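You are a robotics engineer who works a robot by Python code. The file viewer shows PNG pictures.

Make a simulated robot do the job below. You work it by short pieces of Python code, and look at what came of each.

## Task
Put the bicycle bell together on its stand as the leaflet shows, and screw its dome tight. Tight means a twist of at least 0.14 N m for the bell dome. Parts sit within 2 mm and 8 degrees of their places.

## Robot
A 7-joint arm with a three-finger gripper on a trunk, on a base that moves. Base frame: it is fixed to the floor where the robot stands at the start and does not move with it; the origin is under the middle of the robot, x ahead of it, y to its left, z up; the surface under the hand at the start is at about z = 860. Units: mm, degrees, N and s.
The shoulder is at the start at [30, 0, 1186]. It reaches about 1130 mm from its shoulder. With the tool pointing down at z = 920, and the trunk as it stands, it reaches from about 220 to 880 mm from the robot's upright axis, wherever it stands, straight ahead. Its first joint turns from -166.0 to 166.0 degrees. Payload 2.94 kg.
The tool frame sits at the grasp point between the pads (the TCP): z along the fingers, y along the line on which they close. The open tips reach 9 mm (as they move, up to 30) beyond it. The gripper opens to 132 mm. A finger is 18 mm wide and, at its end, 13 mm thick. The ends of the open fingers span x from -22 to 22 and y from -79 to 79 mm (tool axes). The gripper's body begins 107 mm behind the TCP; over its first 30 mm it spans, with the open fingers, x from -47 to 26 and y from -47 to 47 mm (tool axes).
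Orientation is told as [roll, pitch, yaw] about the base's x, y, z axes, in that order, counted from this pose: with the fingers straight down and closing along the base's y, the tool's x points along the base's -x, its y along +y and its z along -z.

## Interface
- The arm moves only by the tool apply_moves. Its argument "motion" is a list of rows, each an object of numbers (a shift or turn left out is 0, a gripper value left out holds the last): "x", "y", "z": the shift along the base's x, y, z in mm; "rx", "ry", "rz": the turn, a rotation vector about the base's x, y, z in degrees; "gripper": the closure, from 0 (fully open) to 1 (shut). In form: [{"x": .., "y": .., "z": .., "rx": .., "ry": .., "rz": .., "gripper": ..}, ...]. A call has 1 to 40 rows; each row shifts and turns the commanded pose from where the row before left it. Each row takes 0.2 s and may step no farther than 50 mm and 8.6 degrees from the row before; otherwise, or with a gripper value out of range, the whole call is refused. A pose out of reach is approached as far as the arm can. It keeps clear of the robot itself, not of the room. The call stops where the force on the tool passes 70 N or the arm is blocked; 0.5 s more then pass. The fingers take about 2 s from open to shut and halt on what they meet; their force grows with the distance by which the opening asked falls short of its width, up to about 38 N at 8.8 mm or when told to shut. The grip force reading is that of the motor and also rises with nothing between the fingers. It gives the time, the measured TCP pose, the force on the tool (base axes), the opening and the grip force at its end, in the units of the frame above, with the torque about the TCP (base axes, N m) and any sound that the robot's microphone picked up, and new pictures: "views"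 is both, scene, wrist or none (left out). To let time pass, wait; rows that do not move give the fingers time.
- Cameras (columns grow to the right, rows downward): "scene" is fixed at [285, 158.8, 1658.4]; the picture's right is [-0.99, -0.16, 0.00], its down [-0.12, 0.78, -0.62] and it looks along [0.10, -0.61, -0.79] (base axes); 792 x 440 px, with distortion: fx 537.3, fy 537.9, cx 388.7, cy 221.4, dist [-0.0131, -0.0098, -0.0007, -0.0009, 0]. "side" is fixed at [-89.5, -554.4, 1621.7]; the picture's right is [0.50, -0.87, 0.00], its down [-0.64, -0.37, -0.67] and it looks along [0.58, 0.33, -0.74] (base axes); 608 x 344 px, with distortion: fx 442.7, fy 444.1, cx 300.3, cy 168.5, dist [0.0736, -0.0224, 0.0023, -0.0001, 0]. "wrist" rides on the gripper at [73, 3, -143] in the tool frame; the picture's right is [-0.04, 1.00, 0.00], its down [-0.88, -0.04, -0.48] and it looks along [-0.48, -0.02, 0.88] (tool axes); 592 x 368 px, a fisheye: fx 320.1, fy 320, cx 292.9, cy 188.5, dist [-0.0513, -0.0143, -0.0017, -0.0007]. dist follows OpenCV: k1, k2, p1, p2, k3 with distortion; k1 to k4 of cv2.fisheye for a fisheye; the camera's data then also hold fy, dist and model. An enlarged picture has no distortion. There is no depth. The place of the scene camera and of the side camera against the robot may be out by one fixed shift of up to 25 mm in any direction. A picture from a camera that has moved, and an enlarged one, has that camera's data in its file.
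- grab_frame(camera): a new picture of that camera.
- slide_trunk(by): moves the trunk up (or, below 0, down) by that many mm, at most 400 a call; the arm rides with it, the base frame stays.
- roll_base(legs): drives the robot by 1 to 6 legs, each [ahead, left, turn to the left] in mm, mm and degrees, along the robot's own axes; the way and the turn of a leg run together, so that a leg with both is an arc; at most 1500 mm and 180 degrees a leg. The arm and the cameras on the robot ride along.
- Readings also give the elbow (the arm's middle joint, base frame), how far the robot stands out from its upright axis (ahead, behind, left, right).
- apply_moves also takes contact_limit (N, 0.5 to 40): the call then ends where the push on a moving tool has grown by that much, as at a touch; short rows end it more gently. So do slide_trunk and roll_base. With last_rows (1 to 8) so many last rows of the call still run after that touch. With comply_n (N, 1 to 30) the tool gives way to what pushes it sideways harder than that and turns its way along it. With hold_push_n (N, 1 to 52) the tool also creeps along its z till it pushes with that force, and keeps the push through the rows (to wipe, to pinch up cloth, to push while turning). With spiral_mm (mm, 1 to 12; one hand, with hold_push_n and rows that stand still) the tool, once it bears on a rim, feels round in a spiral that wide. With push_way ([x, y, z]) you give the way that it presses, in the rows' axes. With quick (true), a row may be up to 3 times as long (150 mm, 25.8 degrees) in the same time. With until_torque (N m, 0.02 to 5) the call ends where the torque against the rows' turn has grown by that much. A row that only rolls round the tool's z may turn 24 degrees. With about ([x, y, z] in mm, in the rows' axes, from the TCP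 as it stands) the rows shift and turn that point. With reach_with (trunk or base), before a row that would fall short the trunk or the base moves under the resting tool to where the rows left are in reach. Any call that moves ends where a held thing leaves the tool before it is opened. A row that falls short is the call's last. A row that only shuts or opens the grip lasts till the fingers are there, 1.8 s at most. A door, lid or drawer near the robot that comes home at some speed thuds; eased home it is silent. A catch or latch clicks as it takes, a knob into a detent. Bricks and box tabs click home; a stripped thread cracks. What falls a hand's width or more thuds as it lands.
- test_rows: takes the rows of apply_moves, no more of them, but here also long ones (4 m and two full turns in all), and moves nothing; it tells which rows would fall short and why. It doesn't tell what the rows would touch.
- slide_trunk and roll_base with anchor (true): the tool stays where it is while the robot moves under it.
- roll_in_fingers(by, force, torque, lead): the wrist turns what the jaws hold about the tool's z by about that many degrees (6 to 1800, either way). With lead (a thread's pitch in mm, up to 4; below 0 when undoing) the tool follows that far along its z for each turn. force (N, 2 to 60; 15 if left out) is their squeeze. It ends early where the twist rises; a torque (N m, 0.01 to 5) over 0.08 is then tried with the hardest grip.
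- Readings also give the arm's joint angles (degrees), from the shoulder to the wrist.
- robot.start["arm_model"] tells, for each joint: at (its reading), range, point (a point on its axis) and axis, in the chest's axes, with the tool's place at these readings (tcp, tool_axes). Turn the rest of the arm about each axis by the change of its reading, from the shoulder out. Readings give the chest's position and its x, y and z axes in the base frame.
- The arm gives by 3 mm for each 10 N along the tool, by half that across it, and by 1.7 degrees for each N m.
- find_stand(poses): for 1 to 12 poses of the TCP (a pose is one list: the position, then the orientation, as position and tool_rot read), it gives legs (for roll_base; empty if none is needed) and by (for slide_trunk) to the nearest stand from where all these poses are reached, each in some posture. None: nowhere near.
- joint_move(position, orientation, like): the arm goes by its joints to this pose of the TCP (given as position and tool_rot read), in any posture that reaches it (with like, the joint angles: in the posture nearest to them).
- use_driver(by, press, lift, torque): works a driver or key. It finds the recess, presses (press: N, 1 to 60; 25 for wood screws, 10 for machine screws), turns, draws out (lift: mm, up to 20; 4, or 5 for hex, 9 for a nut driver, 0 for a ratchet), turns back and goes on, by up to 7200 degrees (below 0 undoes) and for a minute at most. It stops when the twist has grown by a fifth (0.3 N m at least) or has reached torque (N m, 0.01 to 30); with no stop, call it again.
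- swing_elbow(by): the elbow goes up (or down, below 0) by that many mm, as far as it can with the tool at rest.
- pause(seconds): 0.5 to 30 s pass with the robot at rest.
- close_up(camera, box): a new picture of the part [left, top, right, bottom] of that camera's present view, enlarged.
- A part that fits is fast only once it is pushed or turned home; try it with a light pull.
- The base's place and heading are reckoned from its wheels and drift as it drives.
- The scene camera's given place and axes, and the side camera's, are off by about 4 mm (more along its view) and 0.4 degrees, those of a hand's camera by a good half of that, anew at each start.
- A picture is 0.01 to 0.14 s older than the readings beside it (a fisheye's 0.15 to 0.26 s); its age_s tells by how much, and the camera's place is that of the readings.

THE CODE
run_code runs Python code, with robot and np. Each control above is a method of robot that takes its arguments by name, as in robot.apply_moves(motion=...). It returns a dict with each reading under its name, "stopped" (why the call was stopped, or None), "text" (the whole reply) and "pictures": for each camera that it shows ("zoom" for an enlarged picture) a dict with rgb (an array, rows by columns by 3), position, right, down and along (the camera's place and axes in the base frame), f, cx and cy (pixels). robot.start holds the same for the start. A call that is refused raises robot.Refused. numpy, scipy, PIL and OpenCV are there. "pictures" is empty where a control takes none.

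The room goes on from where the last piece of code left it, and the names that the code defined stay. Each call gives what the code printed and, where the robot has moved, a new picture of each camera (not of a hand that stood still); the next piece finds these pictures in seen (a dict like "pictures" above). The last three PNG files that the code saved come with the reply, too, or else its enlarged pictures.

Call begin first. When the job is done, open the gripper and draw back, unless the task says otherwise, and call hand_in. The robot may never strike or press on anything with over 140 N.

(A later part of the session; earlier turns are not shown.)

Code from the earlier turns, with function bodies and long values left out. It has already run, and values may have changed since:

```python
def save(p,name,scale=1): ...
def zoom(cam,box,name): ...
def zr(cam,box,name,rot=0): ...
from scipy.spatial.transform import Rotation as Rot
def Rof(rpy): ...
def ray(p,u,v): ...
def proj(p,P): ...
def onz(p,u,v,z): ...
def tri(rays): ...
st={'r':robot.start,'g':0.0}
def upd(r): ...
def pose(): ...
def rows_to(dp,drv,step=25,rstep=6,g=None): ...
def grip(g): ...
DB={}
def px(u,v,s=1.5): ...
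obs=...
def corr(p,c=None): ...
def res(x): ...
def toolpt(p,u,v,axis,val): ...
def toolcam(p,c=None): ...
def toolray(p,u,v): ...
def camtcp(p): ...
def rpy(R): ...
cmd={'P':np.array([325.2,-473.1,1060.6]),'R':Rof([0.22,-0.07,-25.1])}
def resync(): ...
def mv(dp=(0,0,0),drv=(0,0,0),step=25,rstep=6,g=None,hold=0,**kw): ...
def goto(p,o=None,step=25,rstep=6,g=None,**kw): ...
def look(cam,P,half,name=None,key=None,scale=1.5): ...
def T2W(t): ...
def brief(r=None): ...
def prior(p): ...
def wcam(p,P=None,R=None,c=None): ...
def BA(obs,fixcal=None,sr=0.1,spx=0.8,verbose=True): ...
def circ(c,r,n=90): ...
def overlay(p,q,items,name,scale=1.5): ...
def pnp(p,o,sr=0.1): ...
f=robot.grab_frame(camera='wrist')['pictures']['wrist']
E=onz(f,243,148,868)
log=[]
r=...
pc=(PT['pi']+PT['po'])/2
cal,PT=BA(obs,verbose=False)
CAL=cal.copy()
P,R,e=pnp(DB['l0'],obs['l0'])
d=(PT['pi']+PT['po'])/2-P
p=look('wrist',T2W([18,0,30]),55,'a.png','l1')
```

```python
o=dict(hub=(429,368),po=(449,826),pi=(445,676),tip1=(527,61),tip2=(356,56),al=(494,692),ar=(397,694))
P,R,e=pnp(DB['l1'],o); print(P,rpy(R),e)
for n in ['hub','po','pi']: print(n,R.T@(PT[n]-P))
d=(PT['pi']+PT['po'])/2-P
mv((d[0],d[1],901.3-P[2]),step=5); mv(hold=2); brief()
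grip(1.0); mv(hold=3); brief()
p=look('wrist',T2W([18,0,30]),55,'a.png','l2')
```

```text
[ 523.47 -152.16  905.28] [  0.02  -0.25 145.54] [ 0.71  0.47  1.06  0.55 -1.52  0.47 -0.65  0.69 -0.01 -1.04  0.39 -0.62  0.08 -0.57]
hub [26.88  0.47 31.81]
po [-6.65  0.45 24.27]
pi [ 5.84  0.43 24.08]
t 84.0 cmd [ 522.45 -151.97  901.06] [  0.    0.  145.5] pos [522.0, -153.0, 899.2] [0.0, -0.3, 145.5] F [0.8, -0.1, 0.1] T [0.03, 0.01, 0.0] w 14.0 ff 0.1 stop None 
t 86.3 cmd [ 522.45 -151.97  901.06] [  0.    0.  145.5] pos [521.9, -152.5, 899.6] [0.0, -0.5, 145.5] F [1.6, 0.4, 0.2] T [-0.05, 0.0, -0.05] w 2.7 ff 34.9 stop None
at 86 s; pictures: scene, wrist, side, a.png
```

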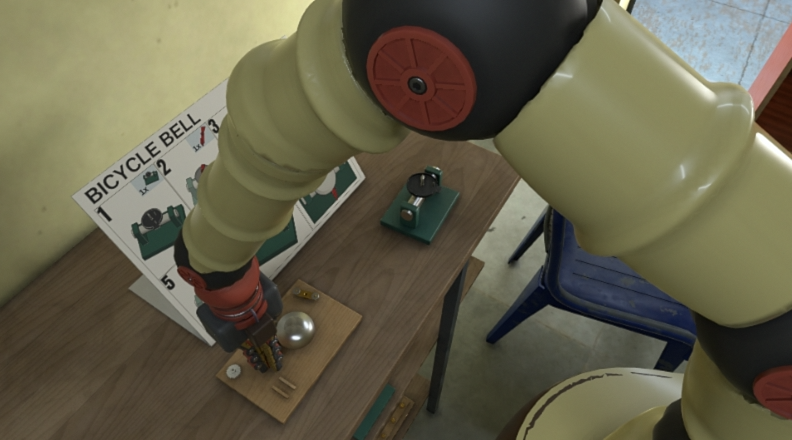

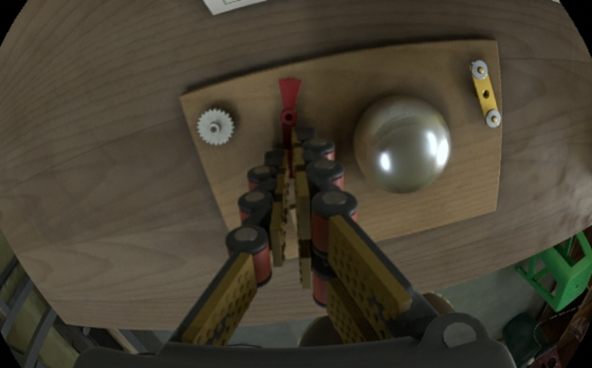

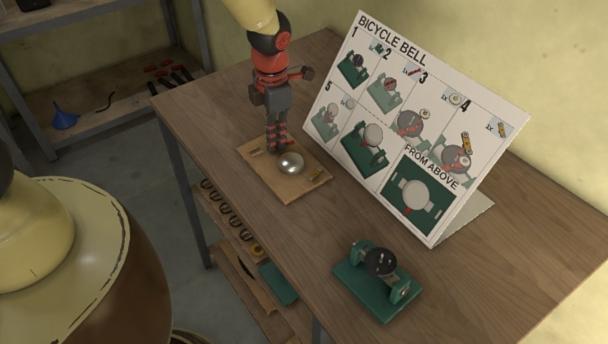

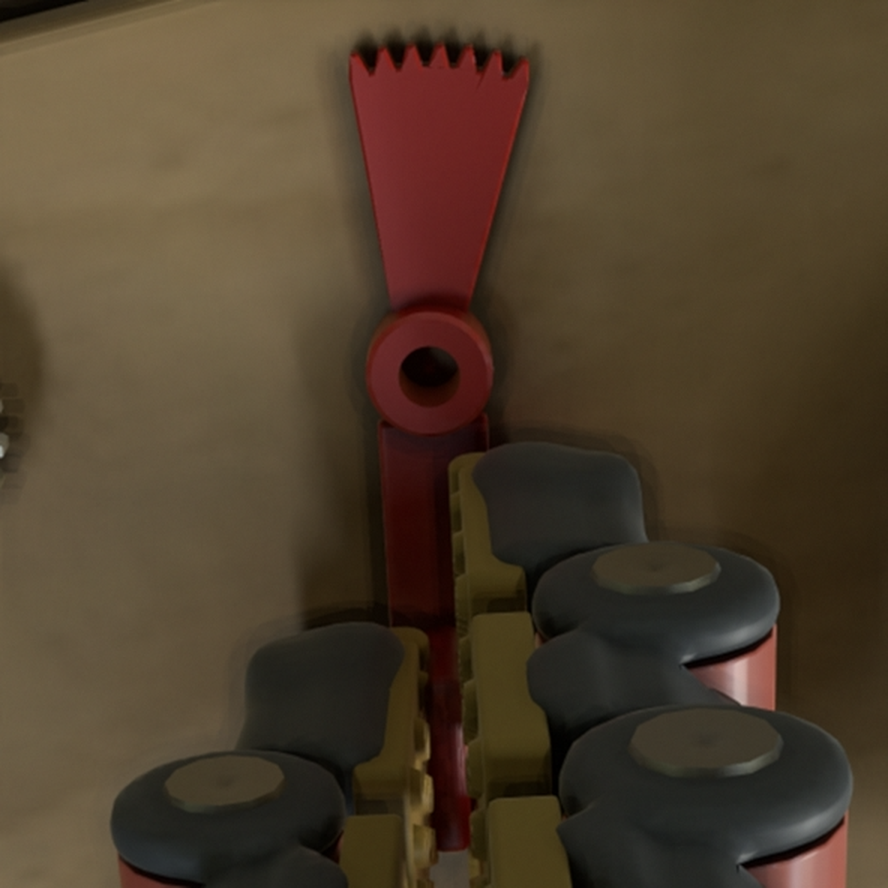

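```python
o=dict(hub=(429,376),tip1=(529,61),tip2=(353,56),gear=None); o.pop('gear')
P,R,e=pnp(DB['l2'],o); print(P,rpy(R),e); print(R.T@(PT['hub']-P))
mv((0,0,10),step=3); mv((0,0,50),step=15); mv(hold=2); brief()
p=look('wrist',T2W([27,0,28]),50,'a.png','l3')
look('side',T2W([10,0,28]),22,'b.png','l3s')
look('scene',T2W([10,0,28]),30,'c.png','l3c')
```

```text
[ 522.59 -152.16  900.67] [  0.03  -0.44 145.51] [ 0.57  0.35 -0.78  0.73  0.18 -1.08]
[27.67 -0.05 27.1 ]
t 89.6 cmd [ 522.45 -151.97  961.06] [  0.    0.  145.5] pos [524.2, -152.9, 961.3] [0.0, -0.5, 145.5] F [0.6, -0.3, -0.3] T [-0.02, 0.01, -0.02] w 2.7 ff 34.8 stop None
at 90 s; pictures: scene, wrist, side, a.png, b.png, c.png
```

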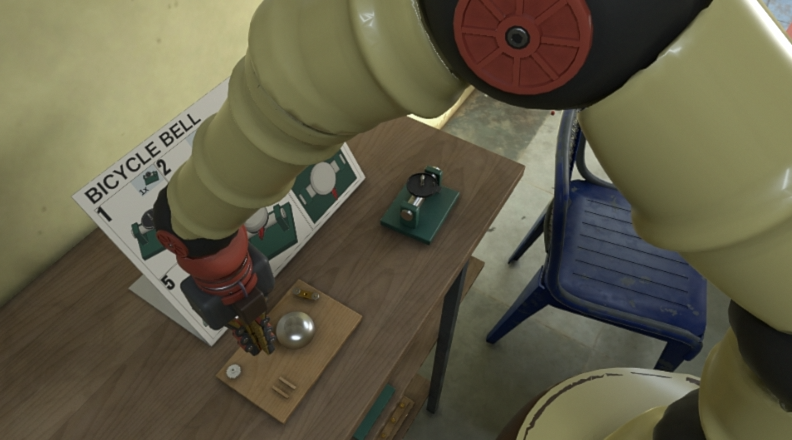

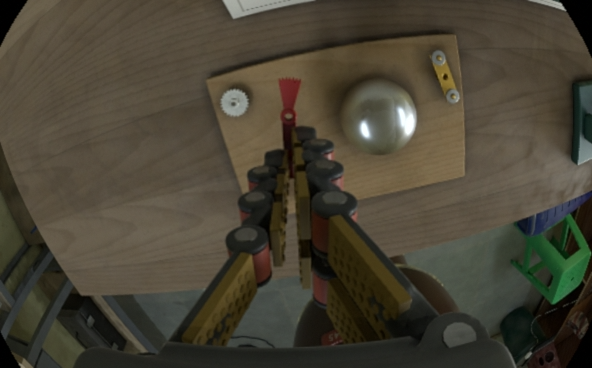

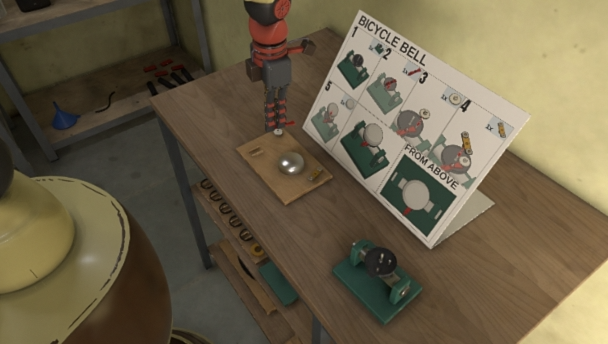

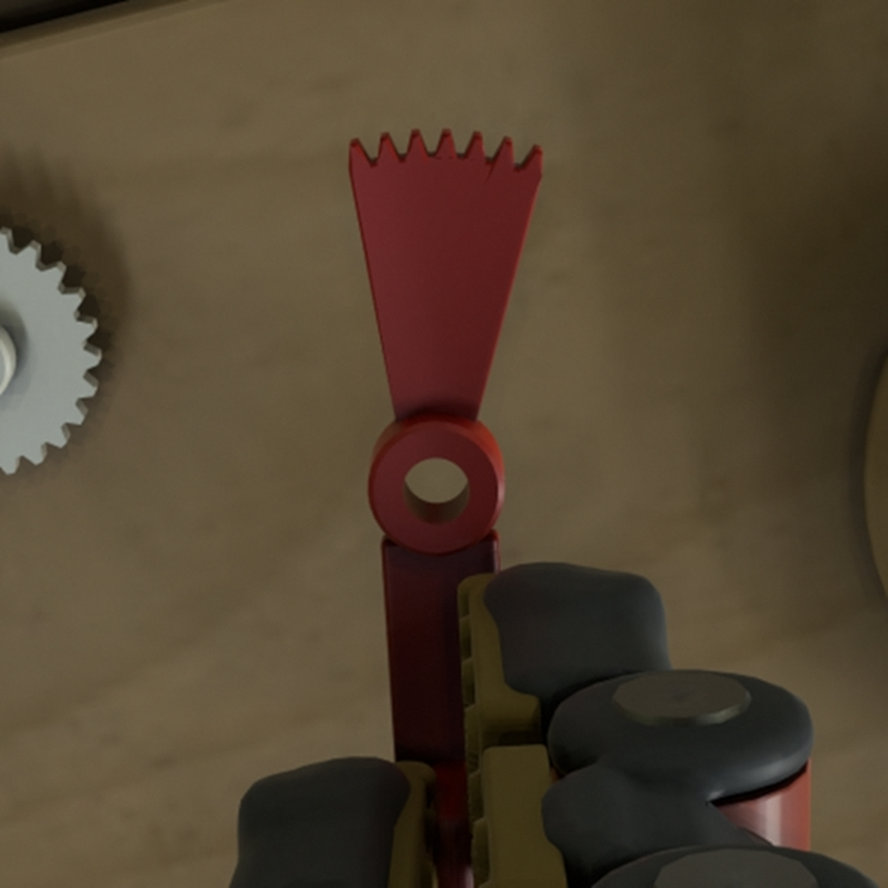

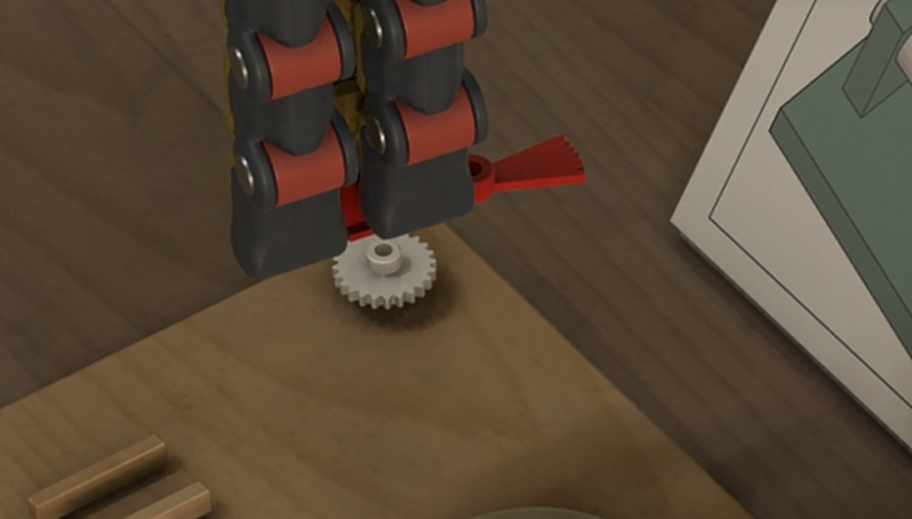

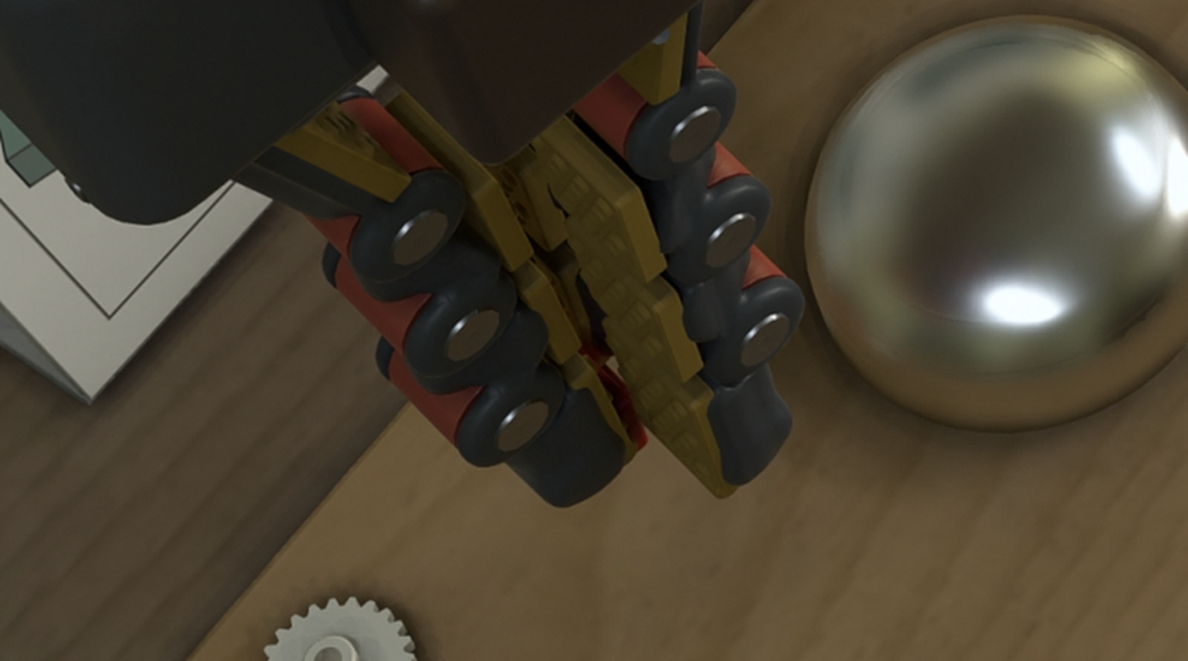

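```python
print(toolpt(DB['l2'],429,376,2,27.1),toolpt(DB['l3'],436,490,2,27.1),toolpt(DB['l3'],436,471,2,32.1))
print(toolpt(DB['l3'],541,151,2,30.2),toolpt(DB['l3'],353,145,2,30.2),toolpt(DB['l2'],529,61,2,30.2),toolpt(DB['l2'],353,56,2,30.2))
HUBt=toolpt(DB['l3'],436,490,2,27.1)
goto([420,-300,1030],step=20)
mv(drv=(0,0,-178),rstep=8); mv(drv=(0,0,-177.4),rstep=8); brief(); print(st['r']['joint angles'])
Rg=Rof([0,0,150.1])
tg=PT['lp']-Rg@HUBt; print(tg)
goto([tg[0],tg[1],1030],step=20); goto([tg[0],tg[1],995],step=10); mv(hold=2); brief(); print(st['r']['joint angles'])
p=look('wrist',T2W([36,0,40]),55,'a.png','l4')
```

```text
[27.71 -0.11 27.1 ] [27.78 -0.18 27.1 ] [27.71 -0.23 32.1 ]
[48.28  7.48 30.2 ] [49.18 -4.37 30.2 ] [48.29  7.75 30.2 ] [49.15 -4.24 30.2 ]
t 102.1 cmd [ 420. -300. 1030.] [  0.    0.  150.1] pos [457.8, -250.1, 1005.0] [1.1, -0.1, 158.8] F [0.3, 0.2, -0.3] T [0.03, -0.01, -0.02] w 2.7 ff 35.2 stop None 
[29.8, 6.5, 31.6, 102.6, -1.6, 39.1, 172.5]
[ 284.13 -477.64  967.35]
t 107.1 cmd [ 284.13 -477.64  995.  ] [  0.    0.  150.1] pos [321.6, -425.2, 969.4] [0.8, 0.0, 158.9] F [-0.9, -0.5, 0.7] T [0.02, 0.02, -0.04] w 2.7 ff 34.7 stop None 
[55.4, 10.6, 32.6, 99.1, -1.0, 37.1, 146.5]
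at 107 s; pictures: scene, wrist, side, a.png
```

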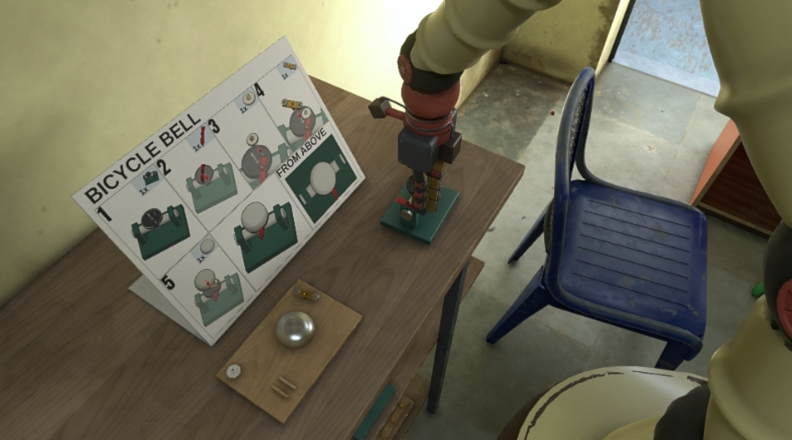

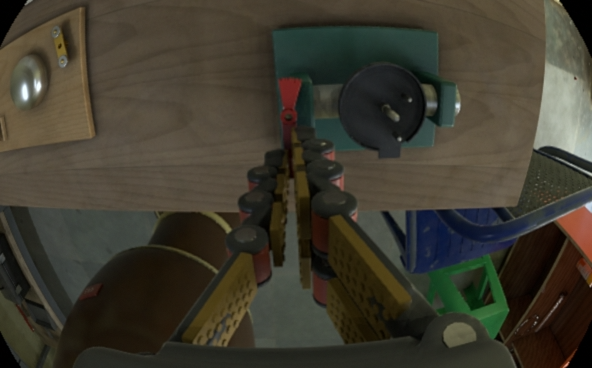

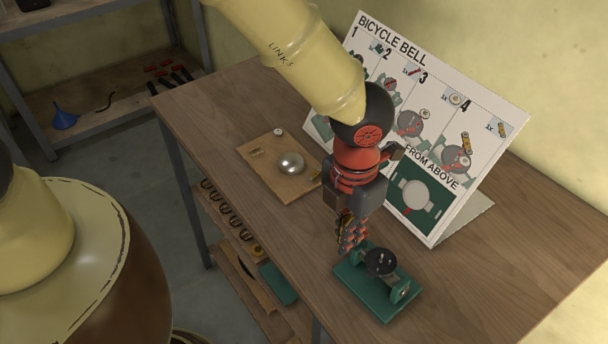

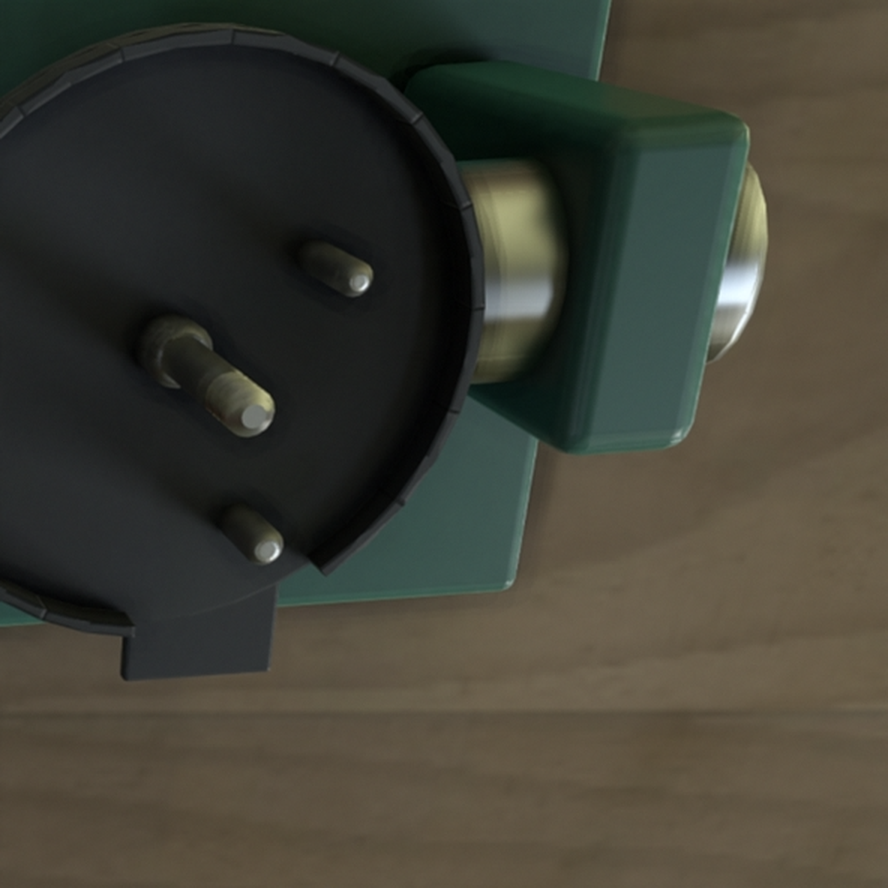

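```python
class Off(Exception): pass
def mv(dp=(0,0,0),drv=(0,0,0),step=25,rstep=6,g=None,hold=0,**kw):
    rows=rows_to(np.array(dp,float),np.array(drv,float),step,rstep,g)+[{'x':0}]*hold
    if np.linalg.norm(dp)>15 or np.linalg.norm(drv)>10:
        t=robot.test_rows(motion=[dict(zip(['x','y','z','rx','ry','rz'],[float(a) for a in list(dp)+list(drv)]))]) if np.linalg.norm(drv)<170 else None
        st['test']=t
    for i in range(0,len(rows),40):
        r=upd(robot.apply_moves(motion=rows[i:i+40],**kw))
        if r['stopped']:
            print('STOP',r['stopped']); resync(); return r
    cmd['P']=cmd['P']+np.array(dp,float); cmd['R']=Rot.from_rotvec(drv,degrees=True).as_matrix()@cmd['R']
    P,R=pose(); ea=np.linalg.norm(Rot.from_matrix(R@cmd['R'].T).as_rotvec(degrees=True))
    if np.linalg.norm(P-cmd['P'])>6 or ea>2:
        print(r['text']); resync(); raise Off('pose is off the command')
    return r
resync(); brief()
mv((0,0,40),step=10); brief(); print(st['test']['text'])
goto([tg[0],tg[1],1005],[0,0,150.1],step=15); print(st['test']['text']); mv(hold=2); brief()
goto([tg[0],tg[1],992],step=10); mv(hold=2); brief(); print(st['r']['joint angles'])
p=look('wrist',T2W([36,0,40]),55,'a.png','l4')
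```

```text
t 107.1 cmd [ 321.25 -424.9   969.67] [  0.82  -0.03 158.88] pos [321.6, -425.2, 969.4] [0.8, 0.0, 158.9] F [-0.9, -0.5, 0.7] T [0.02, 0.02, -0.04] w 2.7 ff 34.7 stop None 
t 108.5 cmd [ 321.25 -424.9  1009.67] [  0.82  -0.03 158.88] pos [322.0, -425.7, 1010.0] [0.8, 0.0, 158.9] F [-0.3, -0.5, 0.0] T [-0.02, 0.04, 0.0] w 2.7 ff 35.1 stop None 
every row is in reach
every row is in reach
t 110.6 cmd [ 284.13 -477.64 1005.  ] [  0.    0.  150.1] pos [285.4, -480.3, 1005.7] [0.2, 0.0, 150.0] F [-0.1, -0.1, 0.3] T [-0.03, -0.01, 0.01] w 2.7 ff 34.8 stop None 
t 112.1 cmd [ 284.13 -477.64  992.  ] [  0.    0.  150.1] pos [282.9, -479.2, 992.2] [0.2, -0.1, 150.0] F [-0.3, -0.6, -0.3] T [-0.02, 0.0, -0.01] w 2.7 ff 34.8 stop None 
[62.1, 12.4, 30.3, 95.3, -0.2, 41.6, 147.9]
at 112 s; pictures: scene, wrist, side, a.png
```

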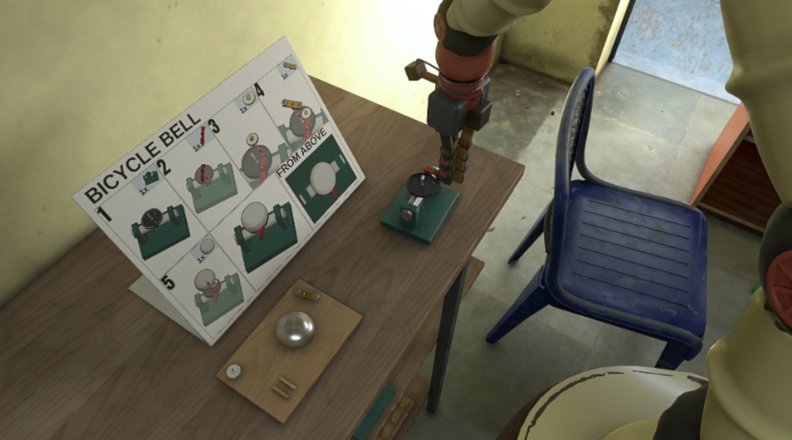

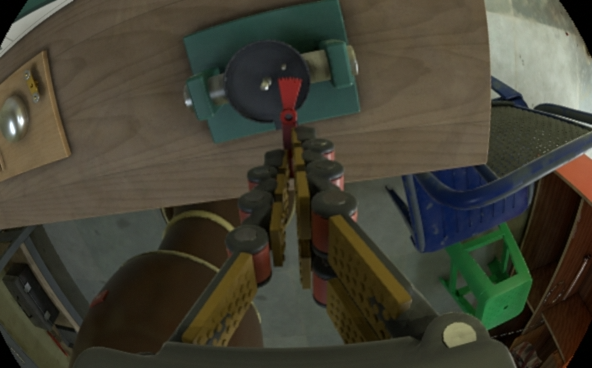

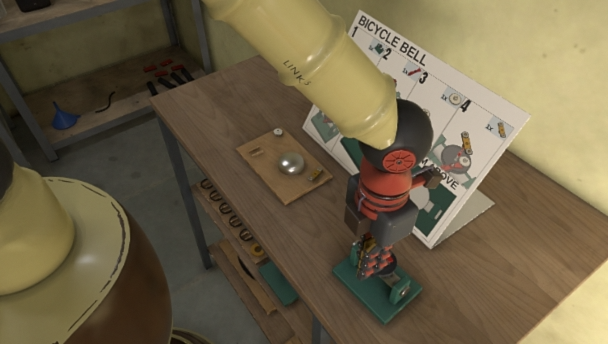

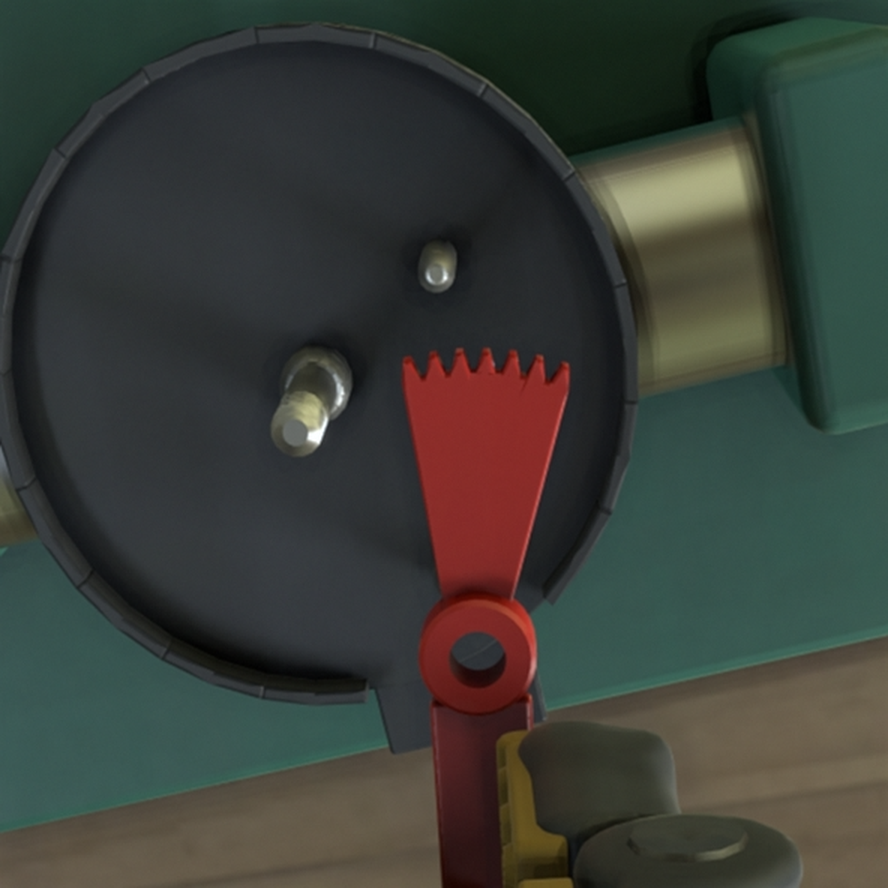

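```python
o=dict(post=(295,432),gp=(436,272),B=(393,753),A=(547,719))
P,R,e=pnp(DB['l4'],o); print(P,rpy(R),e)
print(toolpt(DB['l4'],477,660,2,27.1))
HBt=np.array([27.72,-0.2,32.1])
w=P+R@HBt; d=PT['lp']+[0,0,2]-w; print(w,d)
mv((d[0],d[1],0)); mv((0,0,d[2]),step=4); mv(hold=2); brief()
p=look('wrist',T2W([38,0,35]),50,'a.png','l5')
```

```text
[ 283.07 -479.32  991.6 ] [  0.25   0.02 150.04] [ 0.02  0.14  0.13  0.4   0.07 -0.35 -0.09 -0.37]
[27.7  -0.23 27.1 ]
[ 307.12 -493.11  959.51] [  1.17   1.78 -17.26]
t 115.0 cmd [ 285.3  -475.86  974.74] [  0.    0.  150.1] pos [287.1, -477.6, 974.2] [0.2, 0.0, 150.0] F [0.6, 0.1, 0.2] T [0.01, 0.01, -0.02] w 2.7 ff 34.9 stop None
at 115 s; pictures: scene, wrist, side, a.png
```

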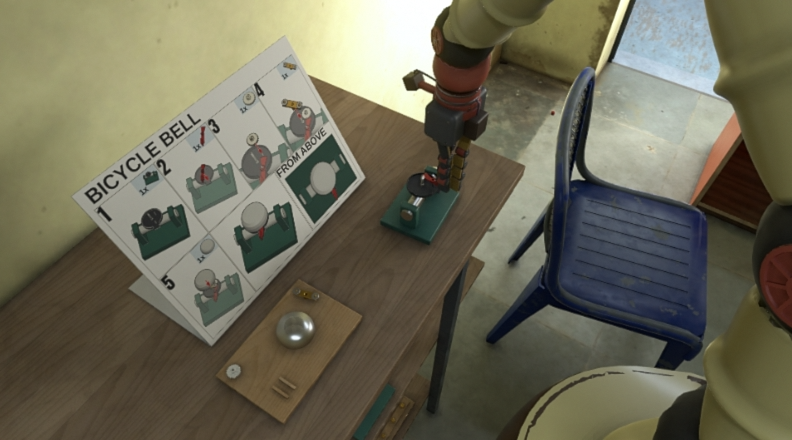

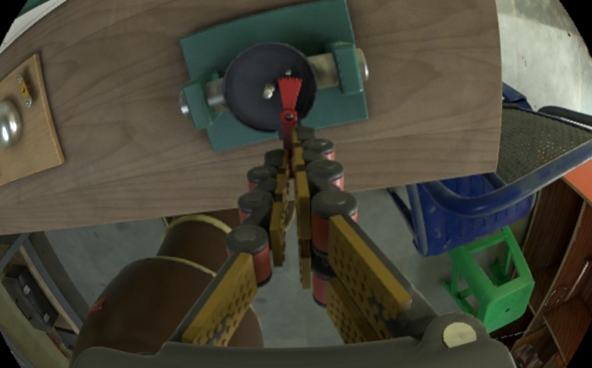

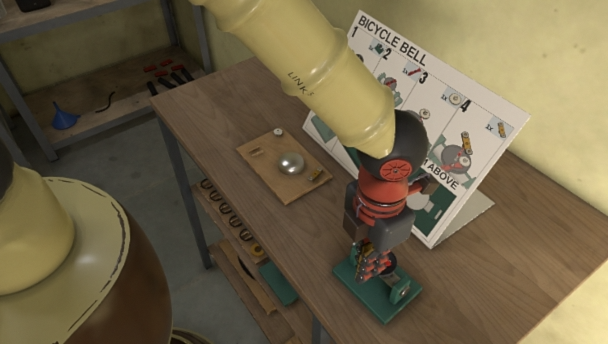

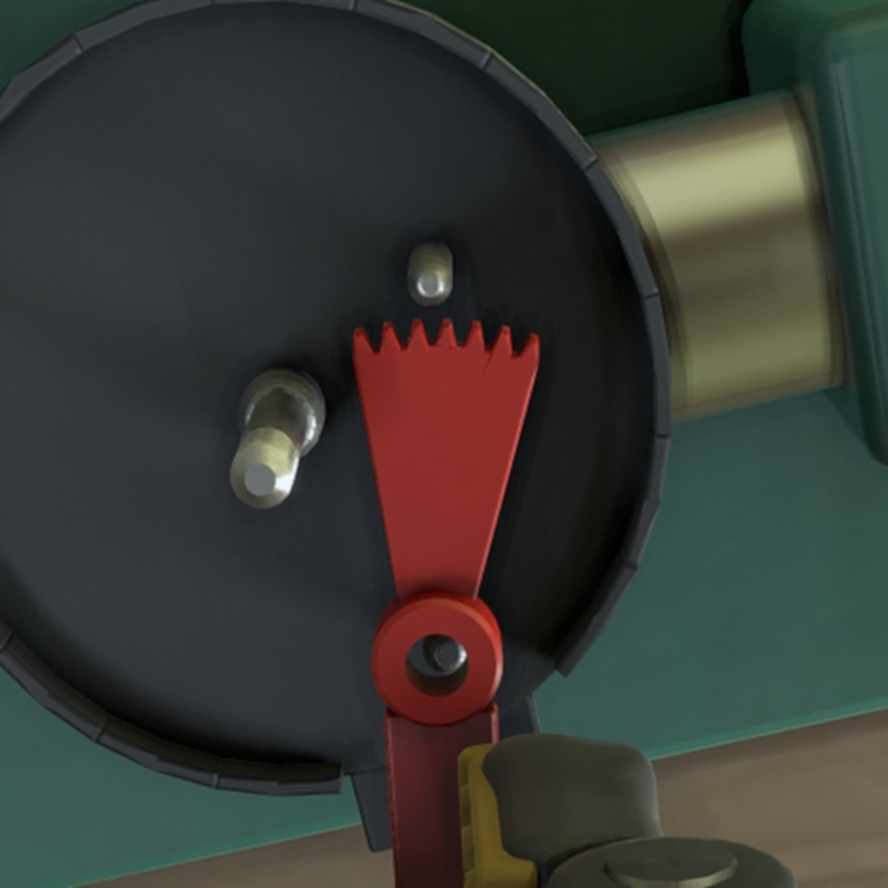

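```python
o=dict(post=(260,480),gp=(429,284),lp=(447,655),B=(371,851))
P,R,e=pnp(DB['l5'],o); print(P,rpy(R),e)
print(toolpt(DB['l5'],437,665,2,27.1))
w=P+R@HBt; d=PT['lp']-w; print(w,d)
mv((d[0],d[1],0)); mv(hold=2); brief()
p=look('wrist',T2W([38,0,35]),50,'a.png','l6')
```

```text
[ 285.57 -477.55  974.33] [  0.23   0.04 150.08] [-0.61  0.38  0.2   0.22  0.59 -0.33  0.13 -0.44]
[27.73 -0.18 27.1 ]
[ 309.65 -491.32  942.25] [-1.36 -0.01 -2.01]
t 116.2 cmd [ 283.94 -475.86  974.74] [  0.    0.  150.1] pos [284.6, -476.0, 973.6] [0.2, 0.0, 150.0] F [-0.5, 0.1, -1.0] T [0.01, -0.04, 0.0] w 2.7 ff 34.7 stop None
at 116 s; pictures: scene, wrist, side, a.png
```

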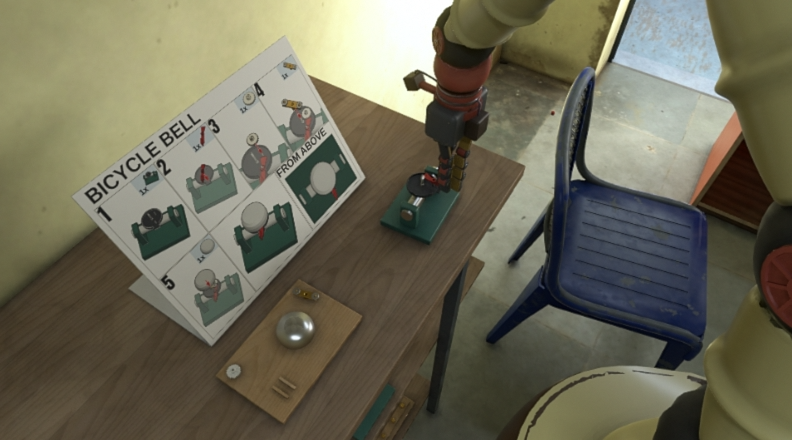

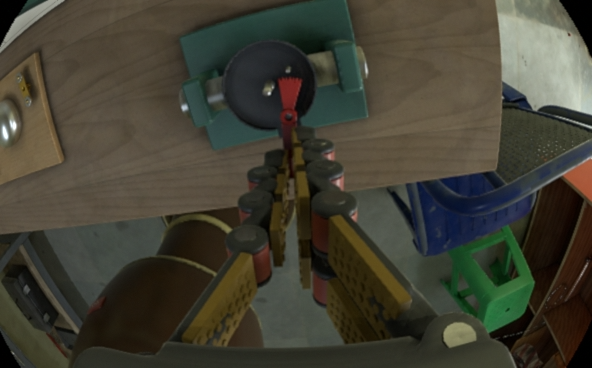

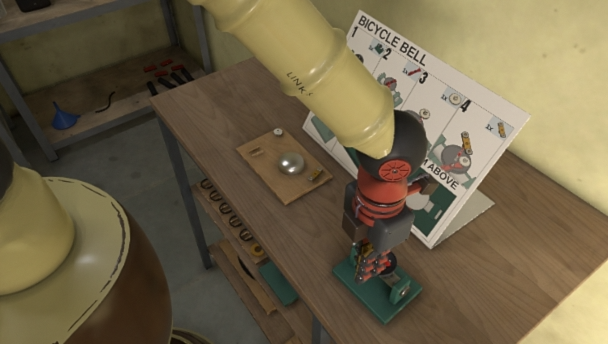

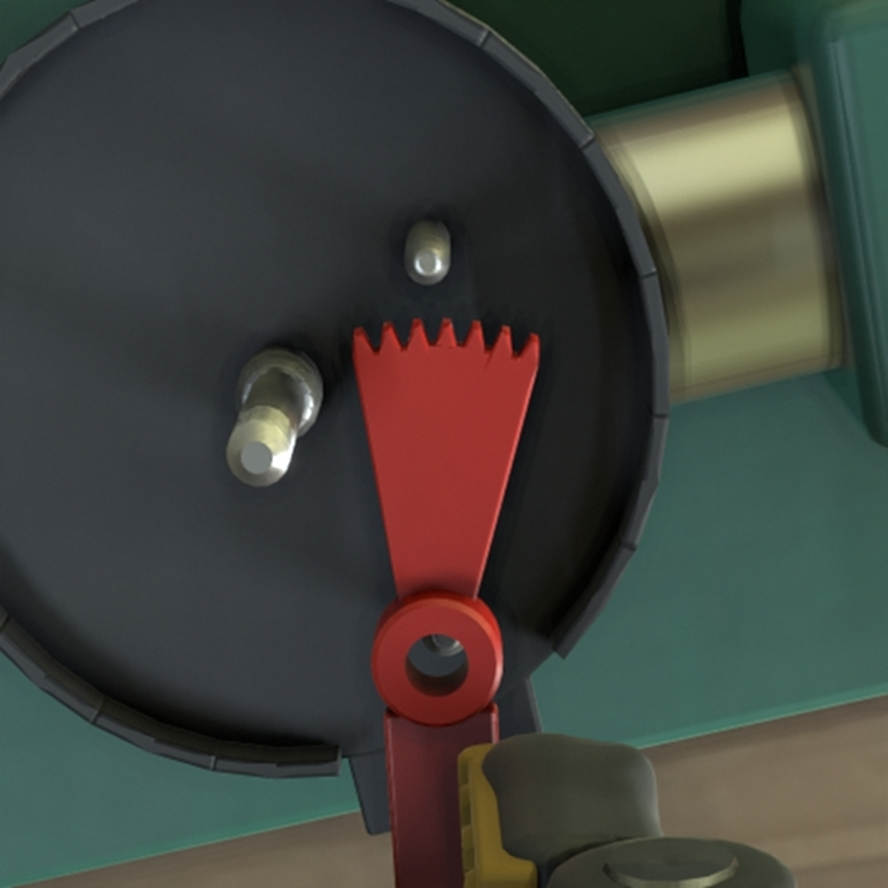

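```python
o=dict(post=(257,458),gp=(426,263),lp=(444,635),B=(368,834))
P,R,e=pnp(DB['l6'],o); print(P,rpy(R),e)
w=P+R@HBt; d=PT['lp']-w; print(w,d)
mv((d[0],d[1],0)); mv(hold=1)
def F():
    r=st['r']; return np.array(r.get('mean force',r['wrist_force']),float)
def creep(n,dz=0.5,lim=2.0,hold=3):
    r=mv(hold=4); F0=F()
    for i in range(n):
        r=mv((0,0,-dz),hold=hold); f=F()-F0
        print('%.1f'%cmd['P'][2],r['position'],f,r.get('sound',''))
        if f[2]>lim or np.linalg.norm(f[:2])>2*lim: print('limit'); return False
    return True
creep(7)
p=look('wrist',T2W([38,0,35]),50,'a.png','l7')
```

```text
[ 284.38 -476.94  974.44] [  0.32   0.02 150.07] [-0.88  0.32  0.18 -0.41  0.76  0.31  0.21 -0.32]
[ 308.42 -490.76  942.35] [-0.12 -0.57 -2.1 ]
974.2 [285.8, -477.0, 973.1] [-0.02 -0.04  0.26] 
973.7 [284.7, -475.4, 971.8] [-0.22 -0.27  0.13] 
973.2 [284.9, -476.4, 972.9] [ 0.03 -0.12  0.1 ] 
972.7 [284.9, -476.5, 972.9] [0.07 0.05 0.34] 
972.2 [284.9, -476.5, 972.9] [-0.44 -0.02  0.17] 
971.7 [284.0, -476.8, 971.4] [-0.23 -0.05  0.07] 
971.2 [284.1, -476.8, 971.4] [-0.46  0.25  0.49]
at 125 s; pictures: scene, wrist, side, a.png
```

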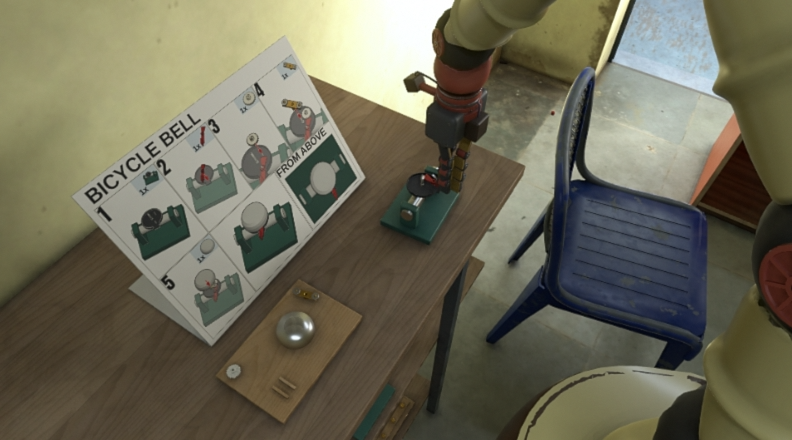

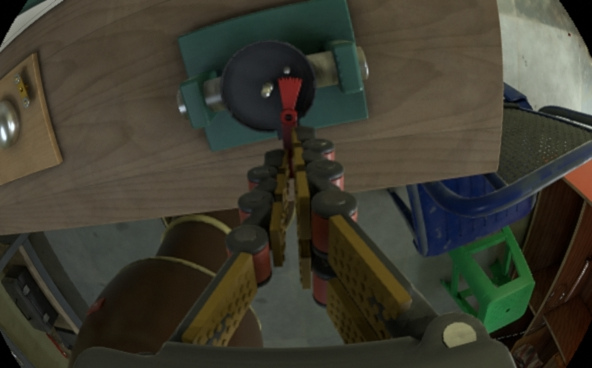

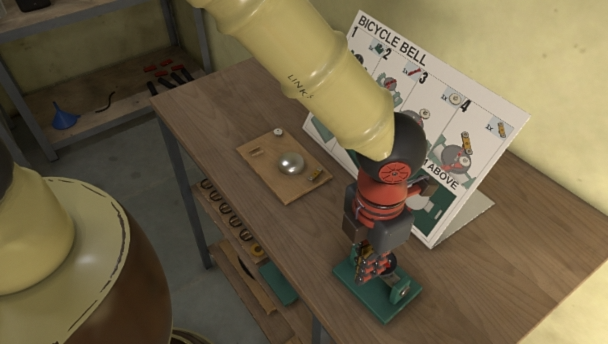

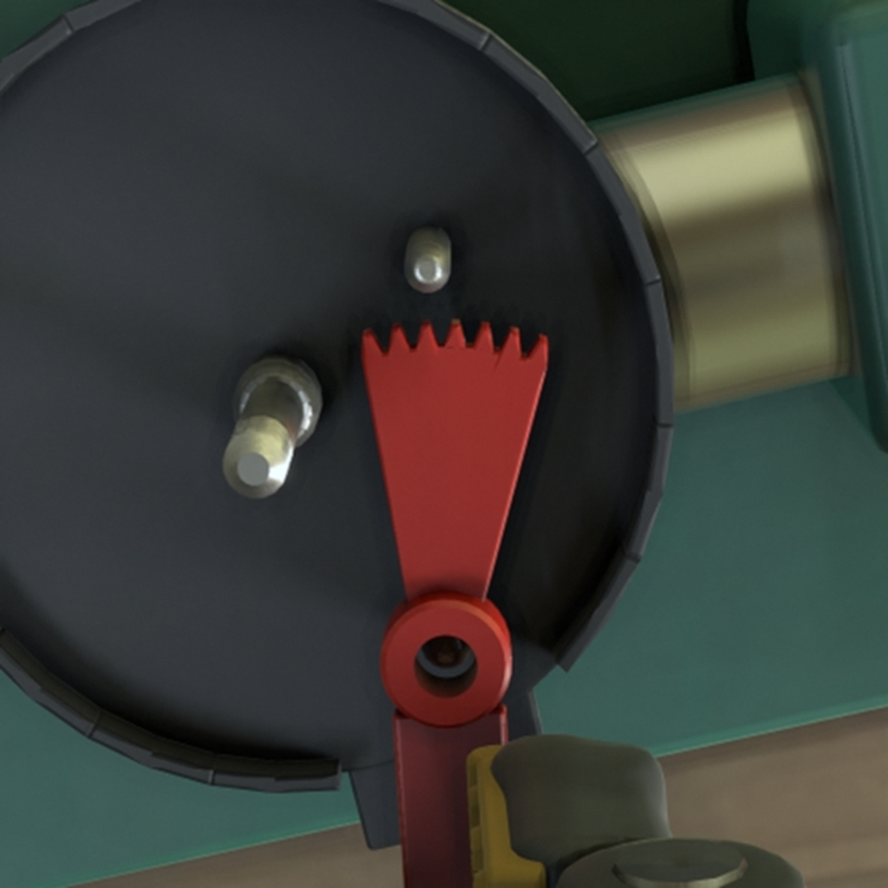

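```python
creep(18,lim=1.8)
p=look('wrist',T2W([38,0,35]),50,'a.png','l8')
```

```text
970.7 [285.1, -478.3, 970.5] [0.22 0.31 0.12] 
970.2 [285.1, -478.3, 970.5] [-0.18  0.27 -0.29] 
969.7 [285.0, -477.6, 970.0] [ 0.2   0.4  -0.21] 
969.2 [283.8, -477.6, 969.8] [0.52 0.88 0.01] 
968.7 [283.8, -477.7, 969.8] [ 0.76  0.81 -0.34] 
968.2 [284.6, -476.9, 968.2] [ 0.76 -0.16  0.44] 
967.7 [284.3, -478.3, 968.3] [ 0.69  0.26 -0.34] 
967.2 [283.9, -477.6, 965.3] [ 0.78  0.1  -0.61] 
966.7 [283.9, -477.6, 965.4] [ 1.02  0.57 -0.1 ] 
966.2 [284.7, -477.4, 966.7] [0.95 0.98 0.39] 
965.7 [284.7, -477.5, 966.7] [1.12 0.67 0.3 ] 
965.2 [283.9, -477.7, 964.9] [ 1.22 -0.64 -0.08] 
964.7 [284.6, -477.0, 964.6] [ 1.03 -0.43 -0.17] 
964.2 [284.6, -477.0, 964.6] [0.78 0.13 0.  ] 
963.7 [282.9, -477.0, 964.6] [ 0.62  0.31 -0.24] 
963.2 [282.9, -477.0, 964.6] [ 0.64  0.52 -0.45] 
962.7 [282.9, -476.6, 964.2] [ 1.13 -1.18  0.5 ] 
962.2 [283.3, -476.5, 964.1] [-0.83 -0.38  2.5 ] 
limit
at 143 s; pictures: scene, wrist, side, a.png
```

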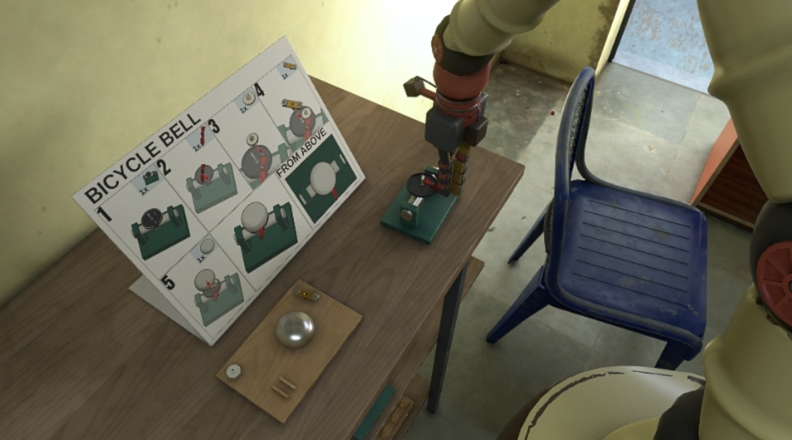

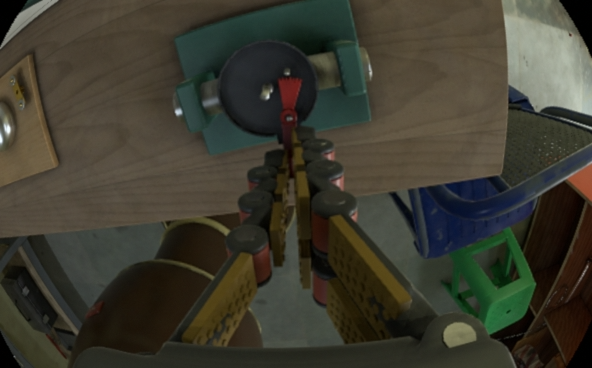

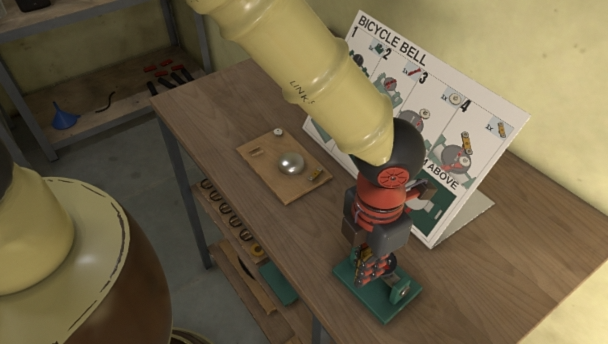

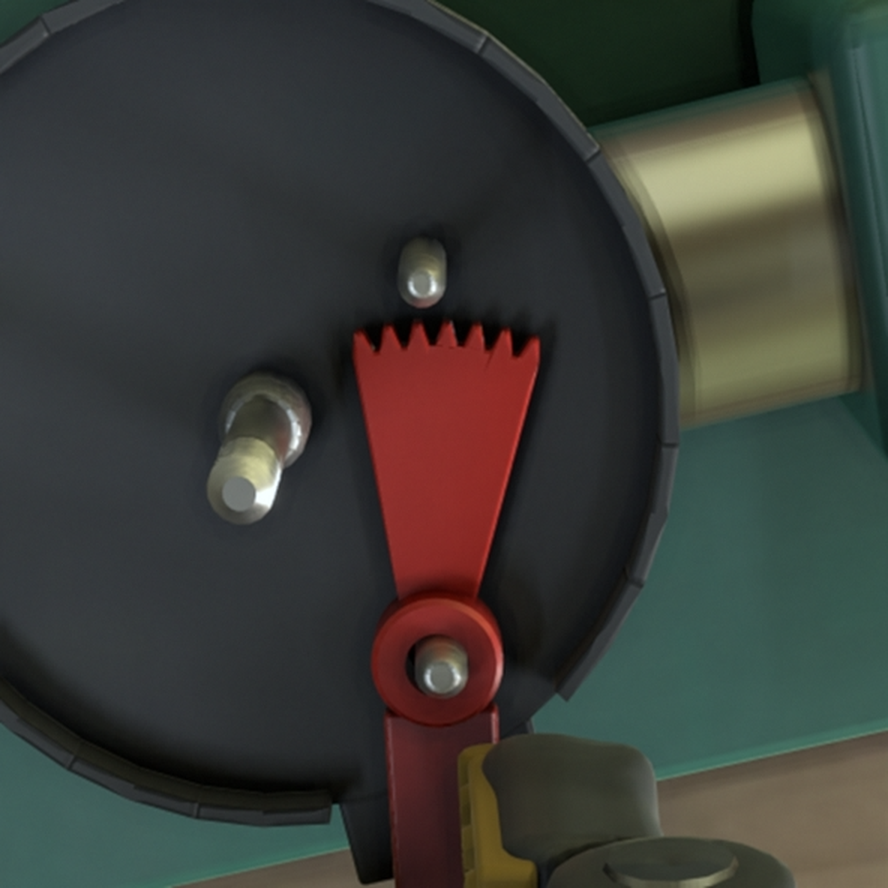

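```python
mv((0,0,0.6),hold=1); grip(0.925); mv(hold=2); brief()
mv((0,0,14),step=3); mv((0,0,25),step=10); mv(hold=2); brief()
p=look('wrist',[315,-488,935],55,'a.png','l9')
look('side',[315,-488,940],28,'b.png')
```

```text
t 144.9 cmd [ 283.81 -476.43  962.84] [  0.    0.  150.1] pos [283.1, -476.6, 964.4] [0.2, -0.1, 150.0] F [-0.3, -0.3, -0.1] T [-0.03, -0.01, -0.02] w 10.2 ff 0.1 stop None 
t 147.9 cmd [ 283.81 -476.43 1001.84] [  0.    0.  150.1] pos [285.2, -478.3, 1002.1] [0.2, -0.1, 150.0] F [-0.8, -0.4, -0.4] T [0.01, 0.02, 0.0] w 10.2 ff 0.1 stop None
at 148 s; pictures: scene, wrist, side, a.png, b.png
```

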